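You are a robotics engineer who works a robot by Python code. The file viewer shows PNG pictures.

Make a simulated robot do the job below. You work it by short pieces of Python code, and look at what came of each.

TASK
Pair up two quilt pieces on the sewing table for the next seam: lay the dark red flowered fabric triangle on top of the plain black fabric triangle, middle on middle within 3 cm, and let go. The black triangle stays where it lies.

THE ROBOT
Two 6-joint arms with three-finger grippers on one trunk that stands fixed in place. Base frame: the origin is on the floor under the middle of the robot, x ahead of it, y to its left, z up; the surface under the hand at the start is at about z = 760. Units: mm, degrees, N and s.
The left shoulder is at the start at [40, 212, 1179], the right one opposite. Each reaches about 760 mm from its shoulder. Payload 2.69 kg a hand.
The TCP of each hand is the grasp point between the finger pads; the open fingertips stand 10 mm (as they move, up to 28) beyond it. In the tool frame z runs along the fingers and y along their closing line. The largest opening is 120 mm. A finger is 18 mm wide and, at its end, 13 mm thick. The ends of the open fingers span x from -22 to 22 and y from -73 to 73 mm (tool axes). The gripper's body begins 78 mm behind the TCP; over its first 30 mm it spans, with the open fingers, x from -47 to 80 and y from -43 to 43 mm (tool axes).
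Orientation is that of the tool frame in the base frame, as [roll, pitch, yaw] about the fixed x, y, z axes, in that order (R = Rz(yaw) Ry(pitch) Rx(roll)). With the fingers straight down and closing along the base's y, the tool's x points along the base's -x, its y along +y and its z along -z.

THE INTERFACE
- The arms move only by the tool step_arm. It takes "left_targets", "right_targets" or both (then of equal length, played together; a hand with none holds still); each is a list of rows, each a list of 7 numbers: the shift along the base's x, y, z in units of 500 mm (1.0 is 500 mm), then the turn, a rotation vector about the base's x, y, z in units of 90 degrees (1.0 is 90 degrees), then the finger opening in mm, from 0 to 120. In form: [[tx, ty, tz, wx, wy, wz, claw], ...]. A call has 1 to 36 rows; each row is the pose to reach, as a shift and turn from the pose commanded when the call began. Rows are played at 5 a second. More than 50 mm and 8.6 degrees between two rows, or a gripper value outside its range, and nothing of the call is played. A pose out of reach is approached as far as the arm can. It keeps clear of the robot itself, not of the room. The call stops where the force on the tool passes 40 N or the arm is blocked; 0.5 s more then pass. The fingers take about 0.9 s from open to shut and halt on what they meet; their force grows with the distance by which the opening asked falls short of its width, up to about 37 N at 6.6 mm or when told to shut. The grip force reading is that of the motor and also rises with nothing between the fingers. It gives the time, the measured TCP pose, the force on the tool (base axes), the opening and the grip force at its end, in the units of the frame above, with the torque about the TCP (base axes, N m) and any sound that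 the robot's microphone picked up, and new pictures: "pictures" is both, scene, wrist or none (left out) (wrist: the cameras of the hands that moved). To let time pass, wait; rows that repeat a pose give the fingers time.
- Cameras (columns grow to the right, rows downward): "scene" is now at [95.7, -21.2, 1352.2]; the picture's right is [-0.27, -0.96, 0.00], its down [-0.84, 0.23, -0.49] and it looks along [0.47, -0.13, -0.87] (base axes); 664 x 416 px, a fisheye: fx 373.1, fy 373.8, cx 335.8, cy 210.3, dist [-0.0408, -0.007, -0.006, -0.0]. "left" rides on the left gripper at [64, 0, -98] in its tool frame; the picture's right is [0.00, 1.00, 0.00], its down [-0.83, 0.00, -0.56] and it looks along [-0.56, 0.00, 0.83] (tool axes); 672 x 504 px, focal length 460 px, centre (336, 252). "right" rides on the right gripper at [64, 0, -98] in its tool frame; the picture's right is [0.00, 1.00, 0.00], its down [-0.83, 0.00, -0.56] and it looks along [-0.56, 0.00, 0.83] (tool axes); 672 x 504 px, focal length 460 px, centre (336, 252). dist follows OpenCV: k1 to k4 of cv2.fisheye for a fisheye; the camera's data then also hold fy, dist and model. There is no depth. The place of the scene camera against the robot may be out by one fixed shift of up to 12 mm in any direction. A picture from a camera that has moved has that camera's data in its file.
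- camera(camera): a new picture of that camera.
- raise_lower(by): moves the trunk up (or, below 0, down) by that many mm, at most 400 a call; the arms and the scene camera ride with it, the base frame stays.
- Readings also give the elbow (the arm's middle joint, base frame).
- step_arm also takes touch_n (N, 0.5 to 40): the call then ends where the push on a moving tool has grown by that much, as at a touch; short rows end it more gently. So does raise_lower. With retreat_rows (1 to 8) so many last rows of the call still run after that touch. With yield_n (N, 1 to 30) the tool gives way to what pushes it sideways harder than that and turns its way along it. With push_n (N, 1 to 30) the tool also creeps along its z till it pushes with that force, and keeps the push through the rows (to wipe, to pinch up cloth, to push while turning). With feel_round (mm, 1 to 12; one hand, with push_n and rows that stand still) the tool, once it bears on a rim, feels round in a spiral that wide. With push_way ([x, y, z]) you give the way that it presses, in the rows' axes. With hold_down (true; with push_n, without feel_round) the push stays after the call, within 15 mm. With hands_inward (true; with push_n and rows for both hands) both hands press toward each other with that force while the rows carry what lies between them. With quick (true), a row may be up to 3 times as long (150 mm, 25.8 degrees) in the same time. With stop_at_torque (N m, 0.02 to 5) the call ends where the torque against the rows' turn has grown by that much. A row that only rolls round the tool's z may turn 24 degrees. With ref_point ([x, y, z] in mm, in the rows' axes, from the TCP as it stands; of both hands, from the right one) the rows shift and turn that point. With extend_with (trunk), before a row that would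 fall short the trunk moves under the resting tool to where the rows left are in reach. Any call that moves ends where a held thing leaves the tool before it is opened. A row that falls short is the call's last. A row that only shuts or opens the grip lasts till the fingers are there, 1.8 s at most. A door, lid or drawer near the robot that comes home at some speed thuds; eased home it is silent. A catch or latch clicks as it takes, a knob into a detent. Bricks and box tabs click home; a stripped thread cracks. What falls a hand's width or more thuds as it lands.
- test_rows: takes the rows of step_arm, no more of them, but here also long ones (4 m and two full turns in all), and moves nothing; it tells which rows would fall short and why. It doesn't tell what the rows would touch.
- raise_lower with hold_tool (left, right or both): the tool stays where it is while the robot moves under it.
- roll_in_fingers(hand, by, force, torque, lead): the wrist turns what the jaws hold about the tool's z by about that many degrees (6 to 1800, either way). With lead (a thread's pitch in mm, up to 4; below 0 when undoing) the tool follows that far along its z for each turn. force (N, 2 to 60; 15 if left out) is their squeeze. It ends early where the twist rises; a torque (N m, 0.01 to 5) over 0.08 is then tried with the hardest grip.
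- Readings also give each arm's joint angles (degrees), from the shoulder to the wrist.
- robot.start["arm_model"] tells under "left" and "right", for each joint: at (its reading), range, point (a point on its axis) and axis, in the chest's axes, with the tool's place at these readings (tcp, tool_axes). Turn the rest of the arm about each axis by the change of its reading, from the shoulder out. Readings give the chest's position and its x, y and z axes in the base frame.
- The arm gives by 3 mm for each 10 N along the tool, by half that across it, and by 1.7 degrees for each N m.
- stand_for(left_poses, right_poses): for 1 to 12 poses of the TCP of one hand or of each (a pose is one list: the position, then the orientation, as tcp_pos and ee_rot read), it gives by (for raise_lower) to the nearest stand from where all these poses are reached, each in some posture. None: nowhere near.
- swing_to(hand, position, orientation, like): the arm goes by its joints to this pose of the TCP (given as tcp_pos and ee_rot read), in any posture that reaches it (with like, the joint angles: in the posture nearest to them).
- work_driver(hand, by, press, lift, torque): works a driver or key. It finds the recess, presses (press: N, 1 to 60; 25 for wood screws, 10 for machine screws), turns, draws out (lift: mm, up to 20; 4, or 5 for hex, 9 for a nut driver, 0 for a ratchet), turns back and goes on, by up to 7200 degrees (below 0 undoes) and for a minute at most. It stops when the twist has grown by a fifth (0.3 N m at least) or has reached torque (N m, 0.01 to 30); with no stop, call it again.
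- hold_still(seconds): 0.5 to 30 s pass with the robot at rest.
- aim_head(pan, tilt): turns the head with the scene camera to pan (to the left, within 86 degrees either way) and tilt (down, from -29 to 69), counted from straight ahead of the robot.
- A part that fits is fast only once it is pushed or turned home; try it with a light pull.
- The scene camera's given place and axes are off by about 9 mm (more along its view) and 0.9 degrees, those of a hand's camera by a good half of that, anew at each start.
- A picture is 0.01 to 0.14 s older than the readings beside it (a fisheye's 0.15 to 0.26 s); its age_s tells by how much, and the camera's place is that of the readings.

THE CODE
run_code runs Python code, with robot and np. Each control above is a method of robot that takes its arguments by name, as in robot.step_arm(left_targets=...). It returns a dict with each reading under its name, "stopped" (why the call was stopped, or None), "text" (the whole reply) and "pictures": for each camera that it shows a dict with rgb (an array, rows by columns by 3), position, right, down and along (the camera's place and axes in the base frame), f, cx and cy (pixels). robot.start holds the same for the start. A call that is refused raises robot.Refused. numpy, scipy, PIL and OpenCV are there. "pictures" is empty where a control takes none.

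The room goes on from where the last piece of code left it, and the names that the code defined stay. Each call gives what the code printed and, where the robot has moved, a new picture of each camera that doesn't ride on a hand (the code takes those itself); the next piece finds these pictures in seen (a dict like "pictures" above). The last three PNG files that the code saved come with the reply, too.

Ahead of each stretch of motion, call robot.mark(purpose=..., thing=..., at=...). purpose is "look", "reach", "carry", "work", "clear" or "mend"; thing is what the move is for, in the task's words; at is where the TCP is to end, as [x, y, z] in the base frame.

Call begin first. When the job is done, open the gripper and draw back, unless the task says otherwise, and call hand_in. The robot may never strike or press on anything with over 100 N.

Request:
begin()

```text
The code runs in /workdir/runs/start0.
clock: 0.0
left_tcp_pos: [551.9, 212.0, 951.6]
left_ee_rot: [-179.9, 0.0, -179.9]
left_wrist_force: [0.5, -0.5, 0.6]
left_wrist_torque: [0.0, 0.02, 0.0]
left_width: 119.9
left_grip_force: 0.1
left_joint angles: [68.5, 0.0, 0.0, 46.1, 0.0, -114.6, 0.0]
left_elbow: [322.0, 211.3, 1095.4]
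right_tcp_pos: [325.5, -355.8, 1036.0]
right_ee_rot: [-179.9, 0.1, 179.9]
right_wrist_force: [0.9, 0.6, -0.5]
right_wrist_torque: [0.02, 0.0, -0.01]
right_width: 120.0
right_grip_force: 0.3
right_joint angles: [-16.3, 137.1, 0.0, 116.7, 127.6, -55.5, 21.8]
right_elbow: [124.6, -415.1, 1377.4]
trunk travel left (down, up): [-306.0, 191.0]
chest position: [0.7, 0.5, 1178.7]
chest axes: [[1.0, 0.0, -0.0002], [0.0, 1.0, 0.0001], [0.0002, -0.0001, 1.0]]
head pan, tilt: [-15.6, 60.5]
at 0 s; pictures: scene
```

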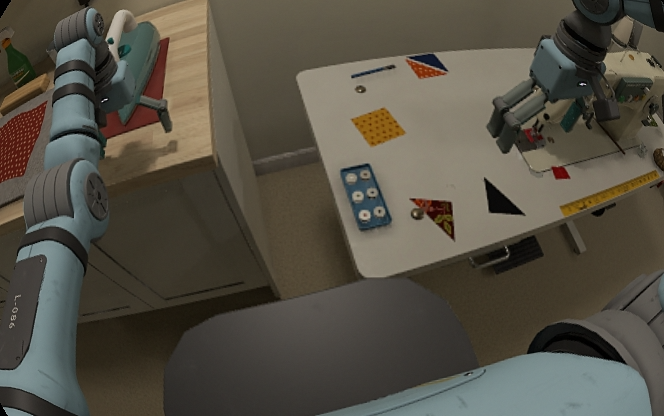

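```python
from PIL import Image
import cv2
s=robot.start
print(s.keys())
print(s['arm_model'])
P={}
for c in ['scene','left','right']:
    r=robot.camera(camera=c)
    p=r['pictures'][c]; P[c]=p
    print(c,{k:v for k,v in p.items() if k!='rgb'})
im=Image.fromarray(P['scene']['rgb'])
im.resize((1328,832),Image.LANCZOS).save('scene.png')
im.crop((320,130,620,290)).resize((1500,800),Image.LANCZOS).save('crop.png')
Image.fromarray(P['right']['rgb']).save('right.png')
```

```text
dict_keys(['stopped', 'text', 'clock', 'left_tcp_pos', 'left_ee_rot', 'left_wrist_force', 'left_wrist_torque', 'left_width', 'left_grip_force', 'left_joint angles', 'left_elbow', 'right_tcp_pos', 'right_ee_rot', 'right_wrist_force', 'right_wrist_torque', 'right_width', 'right_grip_force', 'right_joint angles', 'right_elbow', 'trunk travel left (down, up)', 'chest position', 'chest axes', 'head pan, tilt', 'pictures', 'arm_model'])
{'left': {'at': [68.53, 0.01, 0.0, 46.08, 0.02, -114.6, 0.03], 'range': [[-66.0, 170.0], [-23.0, 147.0], [0.0, 0.0], [2.0, 144.0], [-164.0, 164.0], [-115.0, 115.0], [-172.0, 172.0]], 'point': [[39.8, 147.5, 0.1], [39.8, 212.2, 0.1], [121.6, 212.2, -32.1], [322.7, 212.2, -81.4], [403.7, 212.2, -74.7], [551.4, 212.2, -7.1], [551.4, 212.2, -62.1]], 'axis': [[0.0, -1.0, 0.0001], [0.3658, 0.0001, 0.9307], [0.0, 0.0, 0.0], [0.0001, -1.0, 0.0], [-0.9091, -0.0001, -0.4166], [0.0, -1.0, 0.0003], [-0.0003, 0.0003, 1.0]], 'slides': [False, False, False, False, False, False, False], 'tcp': [551.5, 212.2, -227.4], 'tool_axes': [[-1.0, -0.0005, -0.0003], [-0.0005, 1.0, -0.0003], [0.0003, -0.0003, -1.0]]}, 'right': {'at': [-16.3, 137.09, 0.0, 116.65, 127.55, -55.51, 21.75], 'range': [[-66.0, 170.0], [-23.0, 147.0], [0.0, 0.0], [2.0, 144.0], [-164.0, 164.0], [-115.0, 115.0], [-172.0, 172.0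]], 'point': [[39.8, -147.3, 0.1], [39.8, -211.9, 0.1], [57.8, -271.8, 62.0], [126.6, -411.5, 198.5], [202.1, -405.0, 169.1], [326.5, -355.4, 77.2], [326.5, -355.4, 22.2]], 'axis': [[0.0, -1.0, 0.0001], [-0.9599, 0.0, 0.2804], [0.0, 0.0, 0.0], [0.1909, 0.7325, 0.6534], [0.7657, 0.3054, -0.5661], [0.3706, -0.9288, 0.0002], [0.0003, -0.0001, -1.0]], 'slides': [False, False, False, False, False, False, False], 'tcp': [326.6, -355.4, -143.2], 'tool_axes': [[-1.0, 0.0, -0.0003], [0.0, 1.0, -0.0001], [0.0003, -0.0001, -1.0]]}}
scene {'position': array([  95.7,  -21.2, 1352.2]), 'right': array([-0.2686, -0.9633,  0.    ]), 'down': array([-0.8381,  0.2337, -0.4929]), 'along': array([ 0.4748, -0.1324, -0.8701]), 'f': 373.1, 'cx': 335.8, 'cy': 210.3, 'fy': 373.8, 'dist': array([-0.0408, -0.007 , -0.006 , -0.    ]), 'model': 'fisheye', 'age_s': 0.244}
left {'position': array([ 489.2,  211.7, 1048.8]), 'right': array([ 3.6e-03,  1.0e+00, -9.0e-04]), 'down': array([ 0.831 , -0.0024,  0.5563]), 'along': array([ 0.5563, -0.0028, -0.831 ]), 'f': 459.8, 'cx': 336.0, 'cy': 252.0, 'age_s': 0.106}
right {'position': array([ 263.4, -355.9, 1133.3]), 'right': array([-2.8e-03,  1.0e+00, -4.0e-04]), 'down': array([0.8311, 0.0025, 0.5561]), 'along': array([ 0.5561,  0.0013, -0.8311]), 'f': 459.8, 'cx': 336.0, 'cy': 252.0, 'age_s': 0.109}
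at 0 s; pictures: scene.png, crop.png, right.png
```

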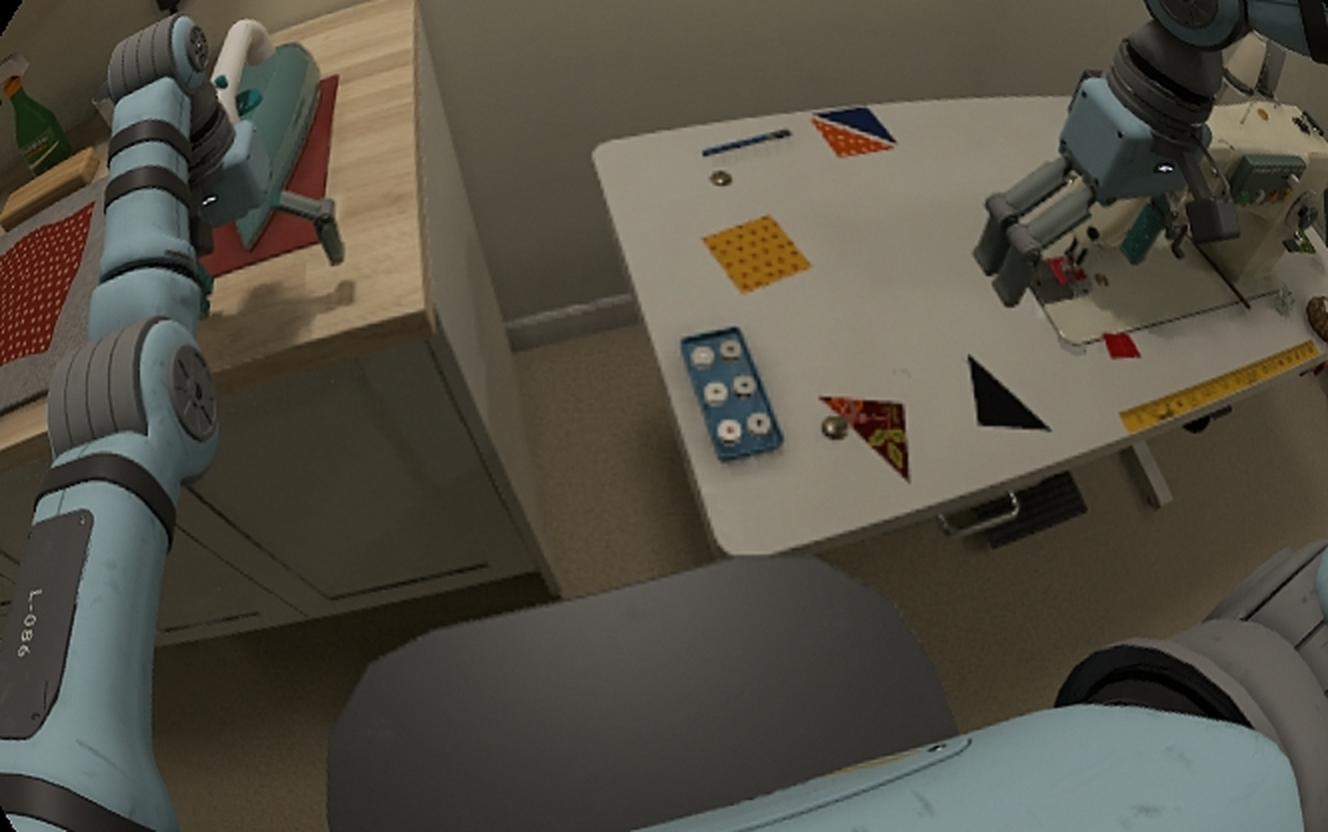

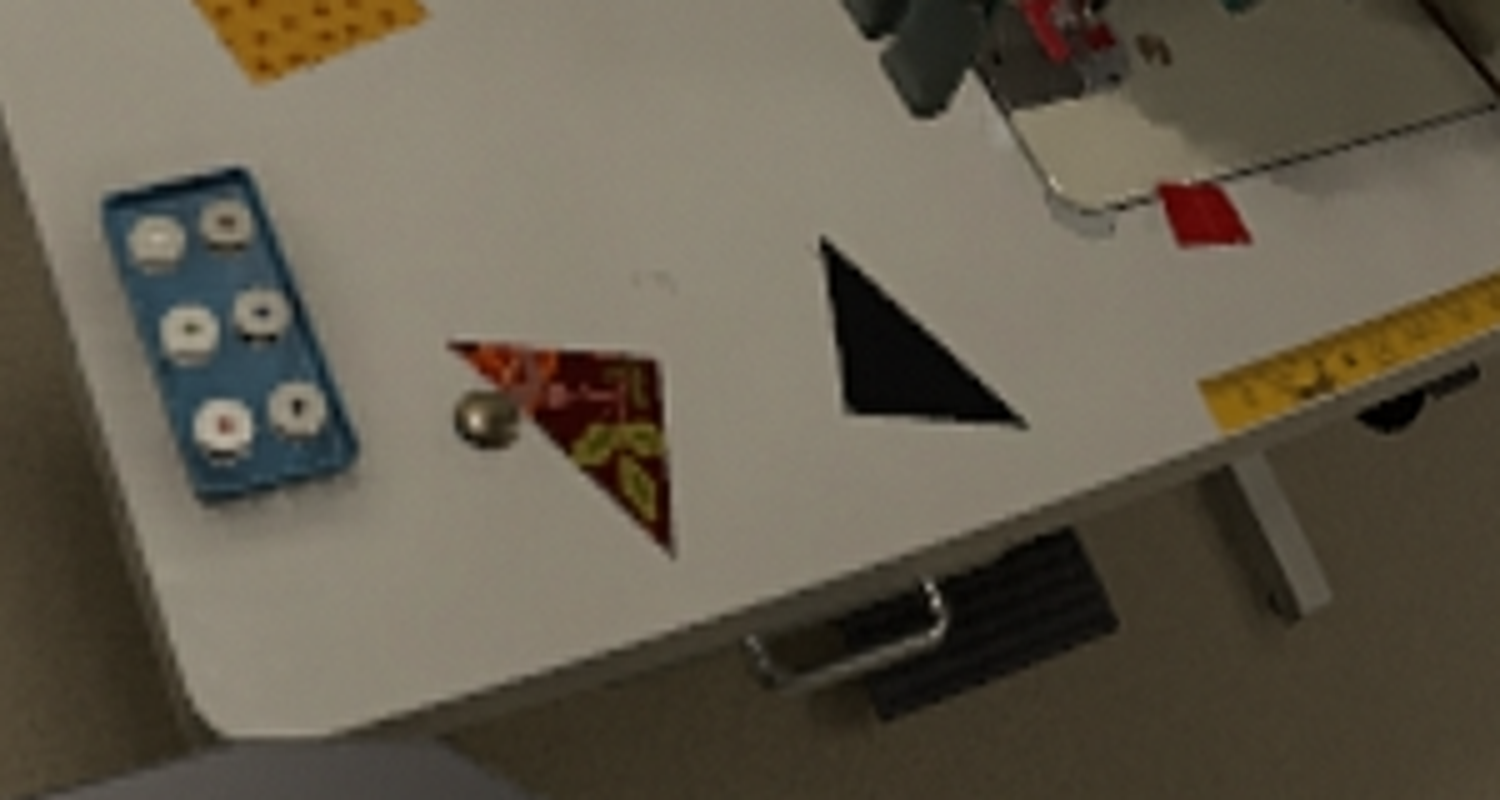

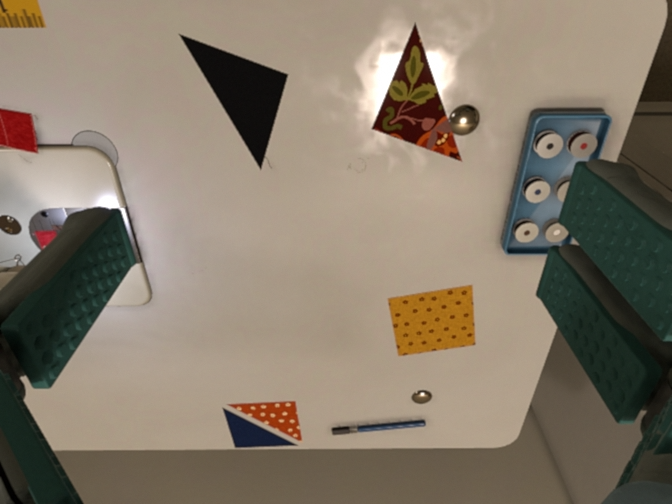

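```python
def ray(p,u,v):
    if p.get('model')=='fisheye':
        K=np.array([[p['f'],0,p['cx']],[0,p['fy'],p['cy']],[0,0,1]])
        xy=cv2.fisheye.undistortPoints(np.array([[[u,v]]],float),K,np.array(p['dist'],float))[0,0]
    else:
        xy=[(u-p['cx'])/p['f'],(v-p['cy'])/p['f']]
    d=np.array(p['along'])+xy[0]*np.array(p['right'])+xy[1]*np.array(p['down'])
    return np.array(p['position'],float),d/np.linalg.norm(d)
def onz(p,u,v,z):
    o,d=ray(p,u,v); return o+d*(z-o[2])/d[2]
def tri(rs):
    A=np.zeros((3,3));b=np.zeros(3)
    for o,d in rs:
        M=np.eye(3)-np.outer(d,d);A+=M;b+=M@o
    X=np.linalg.solve(A,b)
    return X,[np.linalg.norm(np.cross(X-o,d)) for o,d in rs]
def proj(p,X):
    X=np.array(X,float)-p['position']
    c=np.array([X@p['right'],X@p['down'],X@p['along']])
    if p.get('model')=='fisheye':
        K=np.array([[p['f'],0,p['cx']],[0,p['fy'],p['cy']],[0,0,1]])
        return cv2.fisheye.distortPoints(np.array([[c[:2]/c[2]]]),K,np.array(p['dist'],float))[0,0]
    return np.array([p['cx']+p['f']*c[0]/c[2],p['cy']+p['f']*c[1]/c[2]])
np.set_printoptions(precision=1,suppress=True)
sc=lambda x,y:(320+x/5-0.5,130+y/5-0.5)
pairs={'rA':(sc(445,343),(462,161)),'rB':(sc(661,357),(372,128)),'rC':(sc(674,560),(415,22)),
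'bA':(sc(821,234),(260,169)),'bB':(sc(846,413),(288,74)),'bC':(sc(1031,429),(179,33)),'metal':(sc(487,420),(464,119))}
for k,(a,b) in pairs.items():
    X,e=tri([ray(P['scene'],*a),ray(P['right'],*b)])
    print(k,X,np.array(e),onz(P['scene'],*a,760),onz(P['right'],*b,760))
Image.fromarray(P['right']['rgb']).crop((340,0,520,180)).resize((1080,1080),Image.BICUBIC).save('crop.png')
Image.fromarray(P['right']['rgb']).resize((1344,1008),Image.BICUBIC).save('right.png')
Image.fromarray(P['left']['rgb']).save('left.png')
```

```text
rA [ 411.4 -249.3  763.4] [5.2 5.2] [ 407.4 -250.5  760. ] [ 418.4 -246.9  760. ]
rB [ 381.7 -327.7  766.8] [5.5 5.5] [ 379.  -331.5  760. ] [ 389.6 -325.9  760. ]
rC [ 305.  -299.9  758.8] [5.9 5.9] [ 298.7 -300.8  760. ] [ 310.5 -298.1  760. ]
bA [ 416.3 -421.   768.6] [5.9 5.9] [ 414.4 -426.5  760. ] [ 426.3 -421.8  760. ]
bB [ 341.  -394.8  760.8] [6.1 6.1] [ 335.2 -396.5  760. ] [ 347.1 -393.   760. ]
bC [ 312.7 -476.1  756.4] [6.8 6.8] [ 305.2 -476.1  760. ] [ 318.3 -472.2  760. ]
metal [ 376.4 -252.9  761.8] [4.8 4.8] [ 372.1 -253.9  760. ] [ 381.9 -250.9  760. ]
at 0 s; pictures: crop.png, right.png, left.png
```

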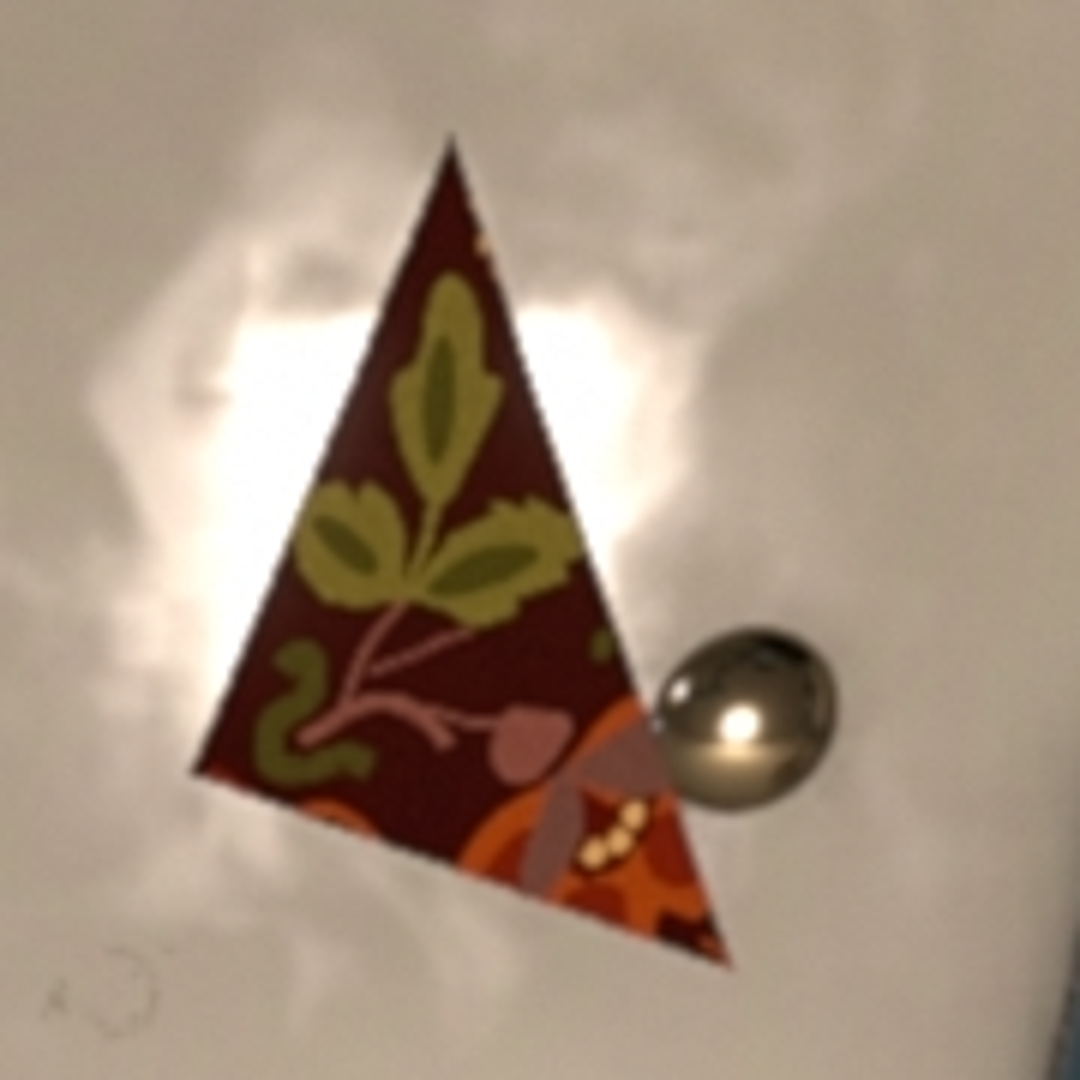

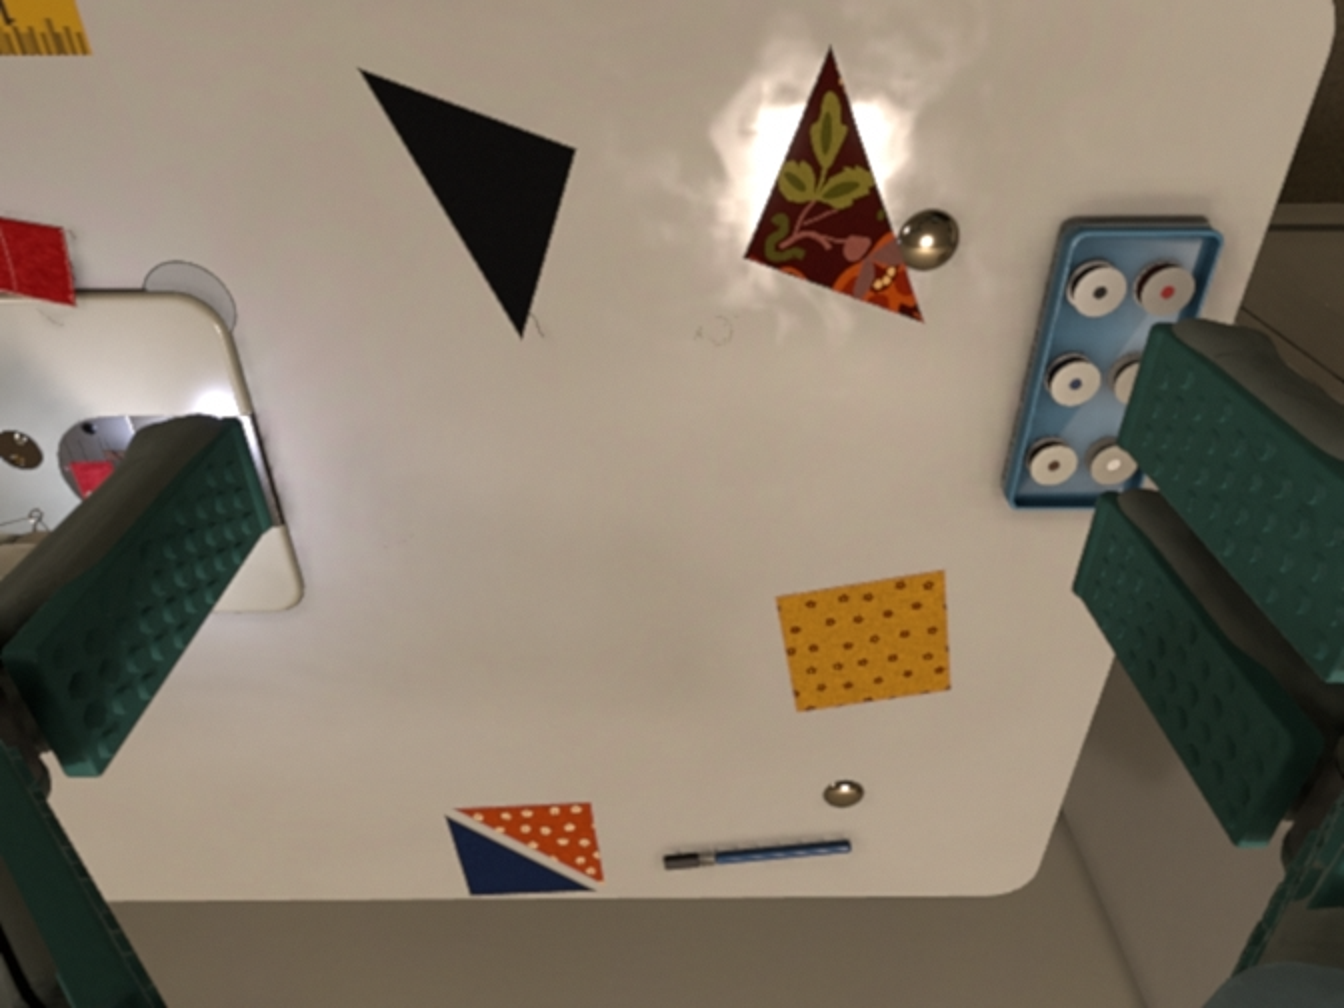

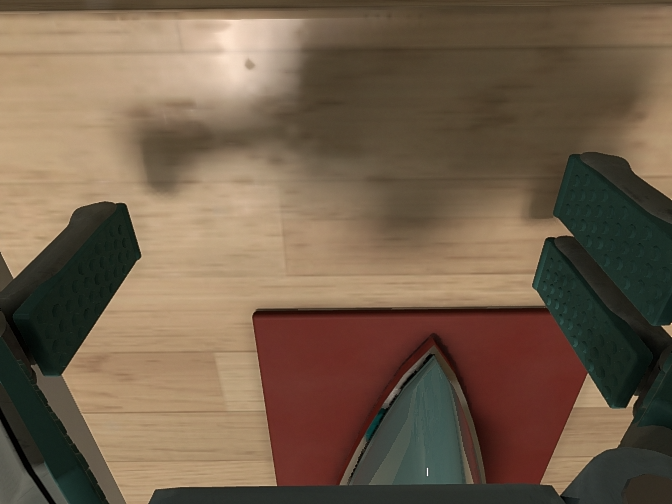

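```python
from scipy.spatial.transform import Rotation as Rot
from scipy.ndimage import map_coordinates
def refine(rgb,cs,w=4):
    g=rgb.astype(float)[...,2]
    cs=np.array(cs,float);cen=cs.mean(0);L=[]
    for i in range(3):
        a,b=cs[i],cs[(i+1)%3];d=(b-a)/np.linalg.norm(b-a);n=np.array([-d[1],d[0]])
        if n@(a-cen)<0:n=-n
        pts=[]
        for t in np.linspace(.1,.9,50):
            q=a+t*(b-a);ss=np.arange(-w,w+.01,.25)
            v=map_coordinates(g,[q[1]+ss*n[1],q[0]+ss*n[0]],order=1)
            if v[-1]-v[0]<30: continue
            m=(v[0]+v[-1])/2;k=np.argmax(v>m)
            pts.append(q+n*(ss[k-1]+.25*(m-v[k-1])/(v[k]-v[k-1])))
        vx,vy,x0,y0=cv2.fitLine(np.array(pts,np.float32),cv2.DIST_HUBER,0.5,.01,.01).ravel()
        L.append(np.cross([x0,y0,1],[x0+vx,y0+vy,1]))
    out=[]
    for i in range(3):
        x=np.cross(L[i-1],L[i]);out.append(x[:2]/x[2])
    return np.array(out)
r0=refine(P['right']['rgb'],[(462,161),(372,128),(415,22)])
b0=refine(P['right']['rgb'],[(260,169),(288,74),(179,33)])
red=np.array([onz(P['right'],*c,761) for c in r0]);blk=np.array([onz(P['right'],*c,761) for c in b0])
for T in (red,blk):
    print(T,T.mean(0),[round(np.linalg.norm(T[i]-T[(i+1)%3]),1) for i in range(3)],np.degrees(np.arctan2(*(T[2]-T[0])[1::-1])))
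def Rdown(ang):  # tool y points along this heading
    y=np.array([np.cos(np.radians(ang)),np.sin(np.radians(ang)),0]);z=np.array([0,0,-1.])
    return Rot.from_matrix(np.c_[np.cross(y,z),y,z])
def row(dp,rv,w): return [*(np.array(dp)/500).tolist(),*(np.array(rv)/90).tolist(),float(w)]
p0=np.array(s['right_tcp_pos'])
rows=[row(np.array([372,-291,840])-p0,[0,0,115],40),row(np.array([372,-291,787])-p0,[0,0,115],40),row(np.array([372,-291,860])-p0,[0,0,115],0),
row(np.array([368,-360,860])-p0,[0,0,25],0),row(np.array([363,-429,860])-p0,[0,0,-65],0),row(np.array([363,-429,788])-p0,[0,0,-65],0)]
print(robot.test_rows(right_targets=rows)['text'])
# machine head
for nm,a,b in [('needle plate',(530,138),(45,232)),('far bolt',(360.5,89),(421.5,396.5))]:
    print(nm,tri([ray(P['scene'],*a),ray(P['right'],*b)]))
Image.fromarray(P['scene']['rgb']).crop((464,0,664,200)).resize((1000,1000),Image.LANCZOS).save('crop.png')
```

```text
[[ 417.6 -248.2  761. ]
 [ 389.6 -326.2  761. ]
 [ 311.4 -298.4  761. ]] [ 372.9 -290.9  761. ] [np.float64(82.9), np.float64(83.0), np.float64(117.5)] -154.7124150712459
[[ 425.7 -421.3  761. ]
 [ 347.  -393.4  761. ]
 [ 318.8 -472.   761. ]] [ 363.8 -428.9  761. ] [np.float64(83.5), np.float64(83.5), np.float64(118.2)] -154.6410853090089
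right hand would fall short: row 1, 2, 3, 4, 6 (row 1: joint 2 at its end (1 is at the shoulder); short by 112.0 mm and 61.0 degrees; another posture of the arm reaches the last pose; with extend_with the robot looks for a place from which the rows are in reach)
needle plate (array([ 548.7, -702.6,  663.9]), [np.float64(0.9402061276667207), np.float64(0.9402061276667866)])
far bolt (array([ 710.7, -252.2,  770.9]), [np.float64(2.3027169723783683), np.float64(2.302716972378488)])
at 0 s; pictures: scene, crop.png
```

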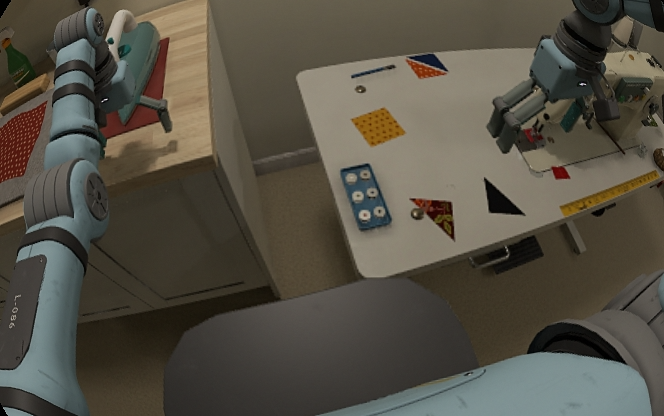

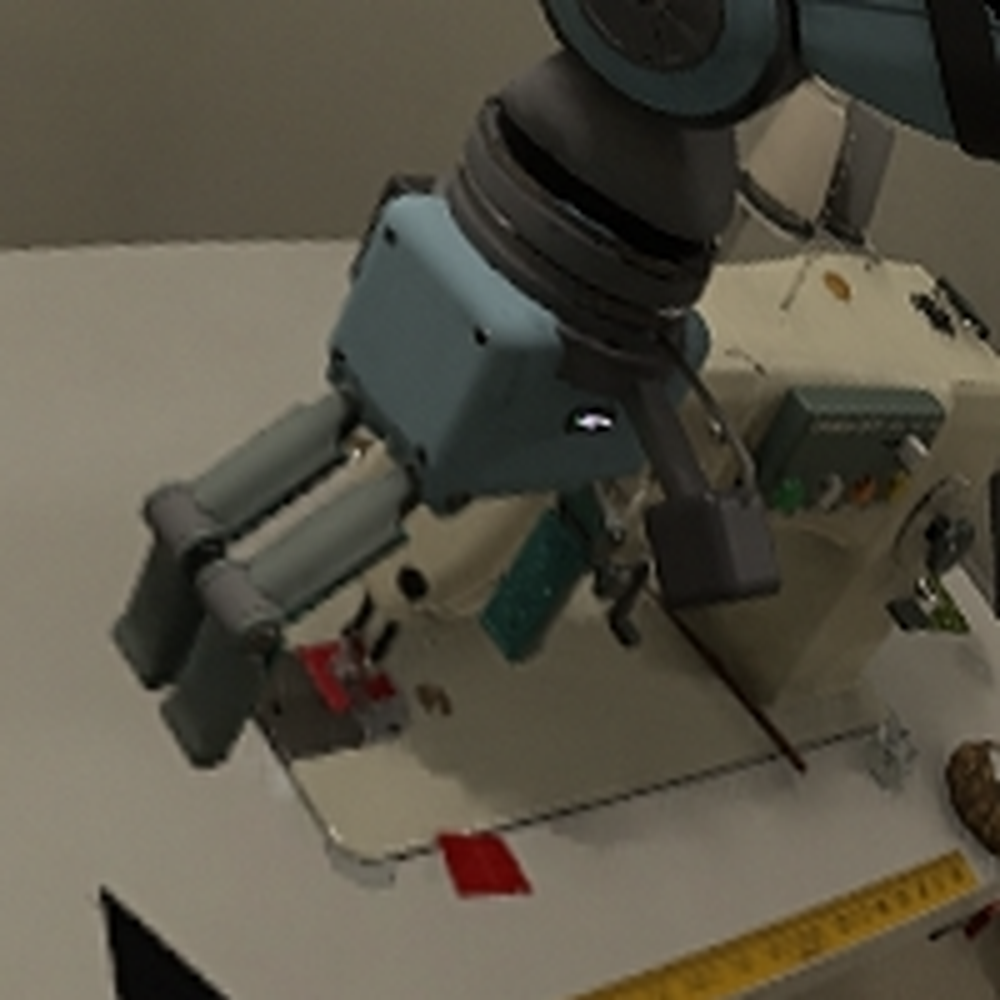

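```python
from scipy.optimize import least_squares
AM=s['arm_model']['right'];chest=np.array(s['chest position'])
def fk(q,M=AM,ch=chest):
    R=np.eye(3);t=np.zeros(3);pts=[]
    for i in range(7):
        p=np.array(M['point'][i]);a=np.array(M['axis'][i])
        pts.append(R@p+t+ch)
        if np.linalg.norm(a)<.5: continue
        Ri=Rot.from_rotvec(a/np.linalg.norm(a)*np.radians(q[i]-M['at'][i])).as_matrix()
        t=t+R@(p-Ri@p);R=R@Ri
    return R@np.array(M['tcp'])+t+ch,R@np.array(M['tool_axes']).T,np.array(pts)
idx=[0,1,3,4,5,6];lo=np.array(AM['range'])[idx,0];hi=np.array(AM['range'])[idx,1]
def full(x): q=np.zeros(7);q[idx]=x;return q
def ik(pos,R,x0,ch=chest,bounded=True):
    def f(x):
        p,Rm,_=fk(full(x),ch=ch)
        return np.r_[p-pos,200*Rot.from_matrix(Rm@R.as_matrix().T).as_rotvec()]
    r=least_squares(f,np.clip(x0,lo+.01,hi-.01) if bounded else x0,bounds=(lo,hi) if bounded else (-np.inf,np.inf))
    return r.x,np.linalg.norm(r.fun)
rng=np.random.default_rng(0)
def allik(pos,R,ch=chest,n=30):
    S=[]
    for _ in range(n):
        x,e=ik(np.array(pos,float),R,rng.uniform(lo,hi),ch)
        if e<1 and not any(np.abs(x-y).max()<2 for y in S): S.append(x)
    return S
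for nm,pos,a in [('start',p0,90),('red hover',[373,-291,850],205),('red',[373,-291,788],205),('blk hover',[364,-429,850],25),('blk',[364,-429,788],25)]:
    print(nm)
    for x in allik(pos,Rdown(a)): print('  ',full(x),'elbow',fk(full(x))[2][3])
print(robot.stand_for(right_poses=[[373,-291,788,*Rdown(205).as_euler('xyz',degrees=True)],[364,-429,788,*Rdown(25).as_euler('xyz',degrees=True)]])['text'])
print('counter',tri([ray(P['scene'],122.5,124),ray(P['left'],434,336)]))
```

```text
start
   [ -15.8  136.5    0.   116.9  -53.    56.1 -157.9] elbow [ 124.9 -413.2 1376. ]
   [-15.8 136.5   0.  116.9 127.  -56.1  22.1] elbow [ 124.9 -413.3 1375.9]
red hover
red
blk hover
   [-56.8 134.1   0.   94.2 129.1 -30.4  71. ] elbow [ 226.5 -421.8 1267.6]
   [  19.7   45.9    0.    94.2 -132.9  112.6 -111.7] elbow [ 135.4 -421.9  996. ]
   [ -56.8  134.2    0.    94.2  -50.9   30.4 -109. ] elbow [ 226.5 -421.7 1267.6]
   [  19.7   45.8    0.    94.2   47.  -112.6   68.3] elbow [ 135.5 -421.8  995.9]
blk
   [  15.8   40.8    0.    87.1   40.3 -103.6   63. ] elbow [ 127.6 -403.   972.8]
   [  15.8   40.8    0.    87.1 -139.7  103.6 -116.9] elbow [ 127.6 -403.1  972.8]
by: 100.0
counter (array([627.8, 252. , 907.5]), [np.float64(1.0339434427977927), np.float64(1.0339434427979033)])
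at 0 s; pictures: scene
```

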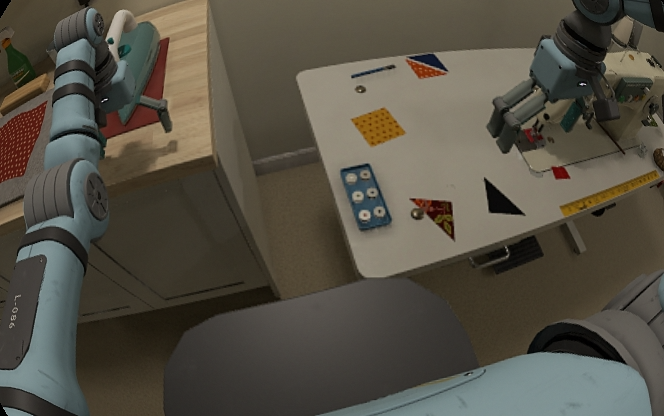

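```python
for up in (100,140,180):
    ch=chest+[0,0,up];print('UP',up)
    for nm,pos,a in [('red 900',[373,-291,900],205),('red 860',[373,-291,860],205),('red',[373,-291,788],205),('blk 860',[364,-429,860],25),('blk',[364,-429,788],25)]:
        x,e=ik(np.array(pos,float),Rdown(a),np.array([20,20,80,20,-100,-90 if a>100 else 70.]),ch,bounded=False)
        print('  ',nm,full(x),round(e,1),'elbow',fk(full(x),ch=ch)[2][3])
ch=chest+[0,0,150]
q0=np.array(s['right_joint angles'])
for a in (205,25):
    x,e=ik(np.array([373,-291,880.]),Rdown(a),np.array([20,20,80,20,-100,-90 if a>100 else 70.]),ch)
    print(a,full(x),e)
    for t in np.linspace(0,1,11):
        p,R,pts=fk(q0+(full(x)-q0)*t,ch=ch)
        print(round(t,1),'tcp',p,'z',np.round(R[:,2]*10),'wrist',pts[5],'elbow',pts[3])
print('bed edge',[onz(P['right'],*c,762) for c in [(100,147),(126,207),(150,300),(45,232)]])
```

```text
UP 100
   red 900 [  18.1   17.4    0.   103.    19.3 -120.5 -110.5] 0.0 elbow [ 154.  -299.1 1021.6]
   red 860 [  15.3   15.9    0.    97.2   16.6 -112.3 -112.9] 0.0 elbow [ 141.9 -291.8 1014.2]
   red [  13.2   13.2    0.    83.2   12.9  -96.7 -116.5] 0.0 elbow [ 132.9 -278.4 1007.3]
   blk 860 [ 15.   38.3   0.   82.7  37.4 -99.2  60.4] 0.0 elbow [ 126.8 -393.2 1063.8]
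   blk [ 15.8  32.    0.   67.3  30.7 -86.4  53.2] 0.0 elbow [ 135.  -366.7 1047.1]
UP 140
   red 900 [  15.3   15.9    0.    97.2   16.6 -112.3 -112.9] 0.0 elbow [ 141.9 -291.8 1054.2]
   red 860 [  13.7   14.4    0.    90.1   14.4 -103.8 -115. ] 0.0 elbow [ 134.7 -284.3 1049.4]
   red [  13.9   11.8    0.    72.9   11.5  -87.2 -118.4] 0.0 elbow [ 136.5 -271.4 1046.9]
   blk 860 [ 14.9  34.7   0.   75.   33.5 -92.5  56.5] 0.0 elbow [ 129.2 -378.6 1093.1]
   blk [ 18.6  28.7   0.   54.9  27.8 -77.5  48.6] 0.0 elbow [ 149.  -352.2 1084. ]
UP 180
   red 900 [  13.7   14.4    0.    90.1   14.4 -103.8 -115. ] 0.0 elbow [ 134.7 -284.3 1089.4]
   red 860 [  13.3   12.9    0.    81.4   12.6  -94.9 -116.9] 0.0 elbow [ 133.1 -277.  1087. ]
   red [  16.4   10.5    0.    59.8   10.4  -76.6 -120.4] 0.0 elbow [ 148.4 -264.8 1090. ]
   blk 860 [ 16.2  31.3   0.   65.1  30.1 -84.8  52.3] 0.0 elbow [ 137.1 -363.8 1126. ]
   blk [ 25.3  25.5   0.   35.2  25.5 -65.1  42.1] 0.0 elbow [ 178.6 -337.9 1131.5]
205 [  14.    14.8    0.    92.    14.9 -105.9 -114.5] 5.319143017847659e-12
0.0 tcp [ 327.  -354.6 1185.4] z [ -0.   0. -10.] wrist [ 327.1 -354.7 1405.8] elbow [ 127.3 -411.  1527.2]
0.1 tcp [ 333.3 -390.3 1172.6] z [  1.   0. -10.] wrist [ 319.4 -392.2 1392.6] elbow [ 105.9 -451.9 1485.6]
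0.2 tcp [ 338.8 -422.7 1151.2] z [  1.   0. -10.] wrist [ 311.9 -424.  1369.9] elbow [  87.8 -482.  1435. ]
0.3 tcp [ 343.7 -448.7 1121.9] z [  2.  -0. -10.] wrist [ 306.1 -447.8 1339. ] elbow [  74.6 -499.8 1377.9]
0.4 tcp [ 348.2 -465.8 1085.9] z [  2.  -0. -10.] wrist [ 303.6 -461.8 1301.6] elbow [  67.4 -504.5 1317.5]
0.5 tcp [ 352.6 -471.4 1045.1] z [  2.  -0. -10.] wrist [ 305.1 -464.3 1260.2] elbow [  66.8 -495.8 1257. ]
0.6 tcp [ 357.1 -463.5 1002.2] z [  2.  -0. -10.] wrist [ 311.4 -454.4 1217.6] elbow [  72.5 -474.3 1199.9]
0.7 tcp [ 361.8 -440.9  960.5] z [  2.  -0. -10.] wrist [ 322.4 -431.5 1177.2] elbow [  83.8 -440.8 1149.2]
0.8 tcp [ 366.5 -403.6  923.8] z [  1.  -0. -10.] wrist [ 337.3 -395.9 1142.1] elbow [  99.3 -396.9 1107.7]
0.9 tcp [ 370.5 -352.8  895.8] z [  1.  -0. -10.] wrist [ 354.8 -348.6 1115.6] elbow [ 117.4 -344.6 1077.6]
1.0 tcp [ 373. -291.  880.] z [  0.   0. -10.] wrist [ 373.  -291.  1100.4] elbow [ 136.  -286.2 1060.4]
25 [  14.    14.8    0.    92.    14.9 -106.    65.5] 1.461761802863356e-10
0.0 tcp [ 327.  -354.6 1185.4] z [ -0.   0. -10.] wrist [ 327.1 -354.7 1405.8] elbow [ 127.3 -411.  1527.2]
0.1 tcp [ 333.2 -390.3 1172.6] z [  1.   0. -10.] wrist [ 319.4 -392.2 1392.6] elbow [ 105.9 -452.  1485.6]
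0.2 tcp [ 338.7 -422.7 1151.2] z [  1.   0. -10.] wrist [ 311.9 -424.  1369.9] elbow [  87.8 -482.  1435. ]
0.3 tcp [ 343.7 -448.7 1121.8] z [  2.  -0. -10.] wrist [ 306.1 -447.8 1339. ] elbow [  74.6 -499.8 1377.9]
0.4 tcp [ 348.2 -465.8 1085.8] z [  2.  -0. -10.] wrist [ 303.5 -461.8 1301.6] elbow [  67.4 -504.5 1317.5]
0.5 tcp [ 352.6 -471.4 1045.1] z [  2.  -0. -10.] wrist [ 305.1 -464.3 1260.2] elbow [  66.8 -495.8 1257. ]
0.6 tcp [ 357.1 -463.5 1002.2] z [  2.  -0. -10.] wrist [ 311.4 -454.3 1217.6] elbow [  72.4 -474.3 1199.9]
0.7 tcp [ 361.8 -440.9  960.5] z [  2.  -0. -10.] wrist [ 322.4 -431.5 1177.1] elbow [  83.7 -440.8 1149.2]
0.8 tcp [ 366.5 -403.6  923.8] z [  1.  -0. -10.] wrist [ 337.3 -395.9 1142.1] elbow [  99.3 -396.8 1107.7]
0.9 tcp [ 370.5 -352.8  895.8] z [  1.  -0. -10.] wrist [ 354.8 -348.5 1115.6] elbow [ 117.4 -344.5 1077.6]
1.0 tcp [ 373. -291.  880.] z [  0.   0. -10.] wrist [ 373.  -291.  1100.4] elbow [ 135.9 -286.1 1060.4]
bed edge [array([ 405.9, -554.6,  762. ]), array([ 463., -547.,  762.]), array([ 572.8, -549.5,  762. ]), array([ 490. , -630.2,  762. ])]
at 0 s; pictures: none, as the robot has not moved
```

```python
def show(r,keys=('stopped','clock','right_tcp_pos','right_ee_rot','right_wrist_force','right_wrist_torque','right_width','right_grip_force','right_joint angles','chest position')):
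    for k in keys: print(k,r.get(k))
AG=205.3
hov=np.array([372.,-291.,875.])
x,e=ik(hov,Rdown(AG),np.array([15,15,90,15,-105,-114.]),chest+[0,0,130]);print(full(x),e)
robot.mark(purpose='reach',thing='dark red flowered fabric triangle',at=hov.tolist())
r=robot.raise_lower(by=130);show(r)
if not r['stopped']:
    r=robot.swing_to(hand='right',position=hov.tolist(),orientation=Rdown(AG).as_euler('xyz',degrees=True).tolist(),like=full(x).tolist());print(r['text'])
    c1=robot.camera(camera='right');H1=c1['pictures']['right'];R1=r
    Image.fromarray(H1['rgb']).resize((1344,1008),Image.BICUBIC).save('right.png')
```

```text
[  14.4   15.4    0.    95.    15.8 -109.2 -113.9] 4.048872904075565e-13
stopped None
clock 2.2
right_tcp_pos [326.5, -355.4, 1164.5]
right_ee_rot [-179.9, 0.1, 179.9]
right_wrist_force [1.0, -0.2, 0.3]
right_wrist_torque [0.01, 0.0, -0.04]
right_width 120.0
right_grip_force 0.0
right_joint angles [-16.5, 136.9, 0.0, 116.8, 127.2, -55.4, 22.0]
chest position [0.6, -0.4, 1309.7]
clock: 5.7
left_tcp_pos: [553.0, 213.0, 1081.4]
left_ee_rot: [-179.9, 0.0, -179.9]
left_wrist_force: [-0.1, 0.0, -0.2]
left_wrist_torque: [0.0, 0.02, -0.01]
left_width: 119.9
left_grip_force: 0.2
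left_joint angles: [68.5, 0.0, 0.0, 46.2, 0.0, -114.7, 0.0]
left_elbow: [321.0, 211.1, 1228.5]
right_tcp_pos: [373.3, -291.3, 874.3]
right_ee_rot: [180.0, 0.0, -64.5]
right_wrist_force: [-0.4, 0.1, 0.2]
right_wrist_torque: [0.0, 0.04, 0.0]
right_width: 120.0
right_grip_force: 0.0
right_joint angles: [14.5, 15.1, 0.0, 94.7, 15.7, -109.0, -114.2]
right_elbow: [136.7, -289.6, 1044.6]
trunk travel left (down, up): [-436.0, 61.0]
chest position: [0.1, 1.1, 1310.7]
chest axes: [[1.0, 0.0, -0.0004], [0.0, 1.0, -0.0001], [0.0004, 0.0001, 1.0]]
head pan, tilt: [-15.6, 60.5]
at 6 s; pictures: scene, right.png
```

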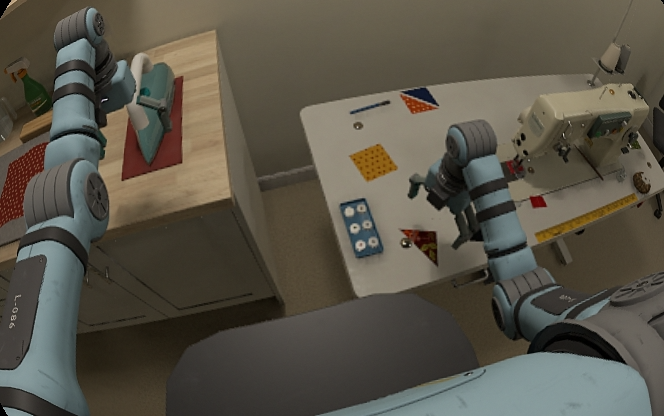

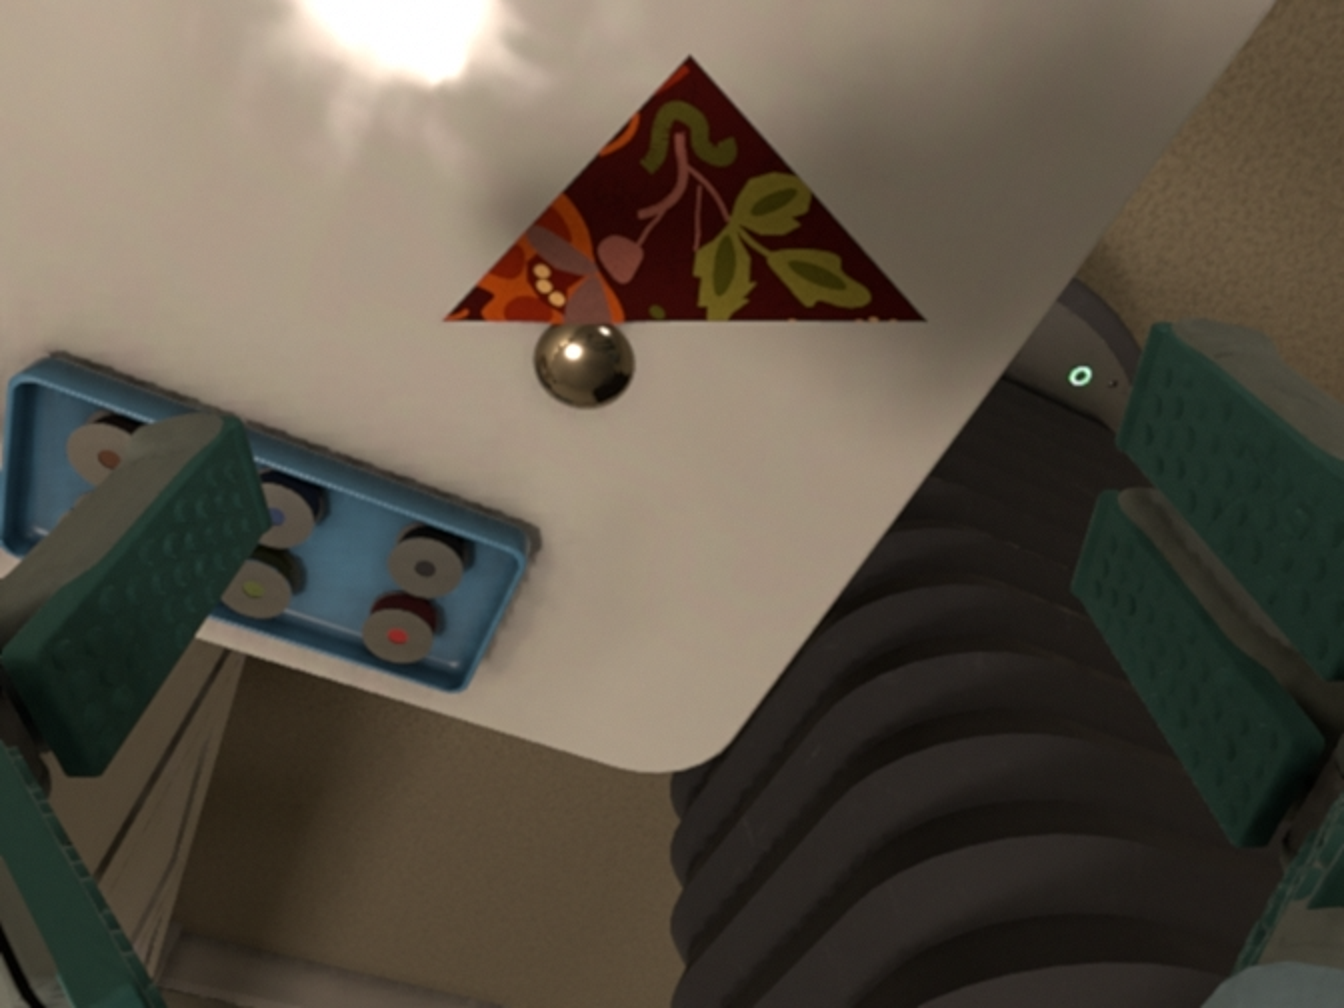

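```python
r1=refine(H1['rgb'],[(221,160),(344.5,27),(463.5,160)])
print(r1)
for i in range(3):
    X,e=tri([ray(P['right'],*r0[i]),ray(H1,*r1[i])]);print(X,np.array(e),onz(H1,*r1[i],761))
T=np.array([onz(H1,*c,761) for c in r1]);print(T.mean(0),[round(np.linalg.norm(T[i]-T[(i+1)%3]),1) for i in range(3)])
print('bolt',onz(H1,291.5,181,762))
print({k:v for k,v in H1.items() if k!='rgb'})
# fingertips in the tool frame
camT=dict(position=np.array([64,0,-98.]),right=np.array([0,1,0.]),down=np.array([-.831,0,-.556]),along=np.array([-.556,0,.831]),f=459.8,cx=336,cy=252)
Rt=Rot.from_euler('xyz',R1['right_ee_rot'],degrees=True)
print('cam in tool',Rt.inv().apply(H1['position']-np.array(R1['right_tcp_pos'])))
camT['position']=Rt.inv().apply(H1['position']-np.array(R1['right_tcp_pos']))
for c in [(238,418),(272,525),(1153,325),(1117,443),(1100,493),(1072,585)]:
    print(c,onz(camT,c[0]/2-.25,c[1]/2-.25,10))
```

```text
[[220.5 160.3]
 [344.5  27.1]
 [462.5 159.8]]
[ 411.9 -252.1  775. ] [0.1 0.1] [ 412.8 -245.1  761. ]
[ 385.3 -326.6  774. ] [0.7 0.7] [ 384.3 -324.3  761. ]
[ 310.3 -299.3  770.1] [0.5 0.5] [ 306.3 -296.6  761. ]
[ 367.8 -288.7  761. ] [np.float64(84.2), np.float64(82.8), np.float64(118.3)]
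bolt [ 377.4 -250.4  762. ]
{'position': array([ 400.5, -349.2,  972.5]), 'right': array([-0.9, -0.4,  0. ]), 'down': array([-0.4,  0.7,  0.6]), 'along': array([-0.2,  0.5, -0.8]), 'f': 459.8, 'cx': 336.0, 'cy': 252.0, 'age_s': 0.106}
cam in tool [ 64.    0.4 -98.2]
(238, 418) [  5.4 -57.5  10. ]
(272, 525) [-12.  -57.2  10. ]
(1153, 325) [18.6 60.6 10. ]
(1117, 443) [ 1.6 60.6 10. ]
(1100, 493) [-6.5 60.4 10. ]
(1072, 585) [-23.   60.5  10. ]
at 6 s; pictures: none, as the robot has not moved
```

```python
def ease(n): t=np.arange(1,n+1)/n; return t*t*(3-2*t)
def save(p,name='right.png'): Image.fromarray(p['rgb']).resize((1344,1008),Image.BICUBIC).save(name)
G=np.array([370.3,-291.8,788.])
robot.mark(purpose='reach',thing='dark red flowered fabric triangle',at=G.tolist())
d=np.array([G[0],G[1],806])-np.array(R1['right_tcp_pos'])
ws=[95,70,48,40,40]
r=robot.step_arm(right_targets=[row(d*t,[0,0,0],w) for t,w in zip(ease(5),ws)],pictures='wrist');show(r);H2=r['pictures']['right'];R2=r;save(H2,'a.png')
if not r['stopped']:
    e=G-np.array(r['right_tcp_pos'])
    r=robot.step_arm(right_targets=[row([e[0],e[1],-3*k],[0,0,0],40) for k in range(1,12)],touch_n=2.5,pictures='wrist');show(r)
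    H3=r['pictures']['right'];R3=r;save(H3,'b.png')
```

```text
stopped None
clock 7.2
right_tcp_pos [369.1, -292.2, 806.3]
right_ee_rot [180.0, 0.0, -64.5]
right_wrist_force [0.0, -0.3, 0.3]
right_wrist_torque [0.03, -0.01, 0.03]
right_width 39.5
right_grip_force 0.1
right_joint angles [12.5, 13.1, 0.0, 81.4, 12.9, -94.2, -117.4]
chest position [-0.0, 0.9, 1310.7]
stopped stopped in row 8 (right hand): the force on the tool changed by as much as was asked; the commanded pose now lies on the row's line, as far along as the tool got
clock 9.2
right_tcp_pos [370.9, -292.7, 789.0]
right_ee_rot [-179.9, 0.0, -64.6]
right_wrist_force [0.5, 0.4, -0.5]
right_wrist_torque [0.02, -0.02, 0.03]
right_width 39.5
right_grip_force 0.0
right_joint angles [13.0, 12.4, 0.0, 76.9, 12.1, -90.1, -118.2]
chest position [0.2, 0.8, 1310.6]
at 9 s; pictures: scene, a.png, b.png
```

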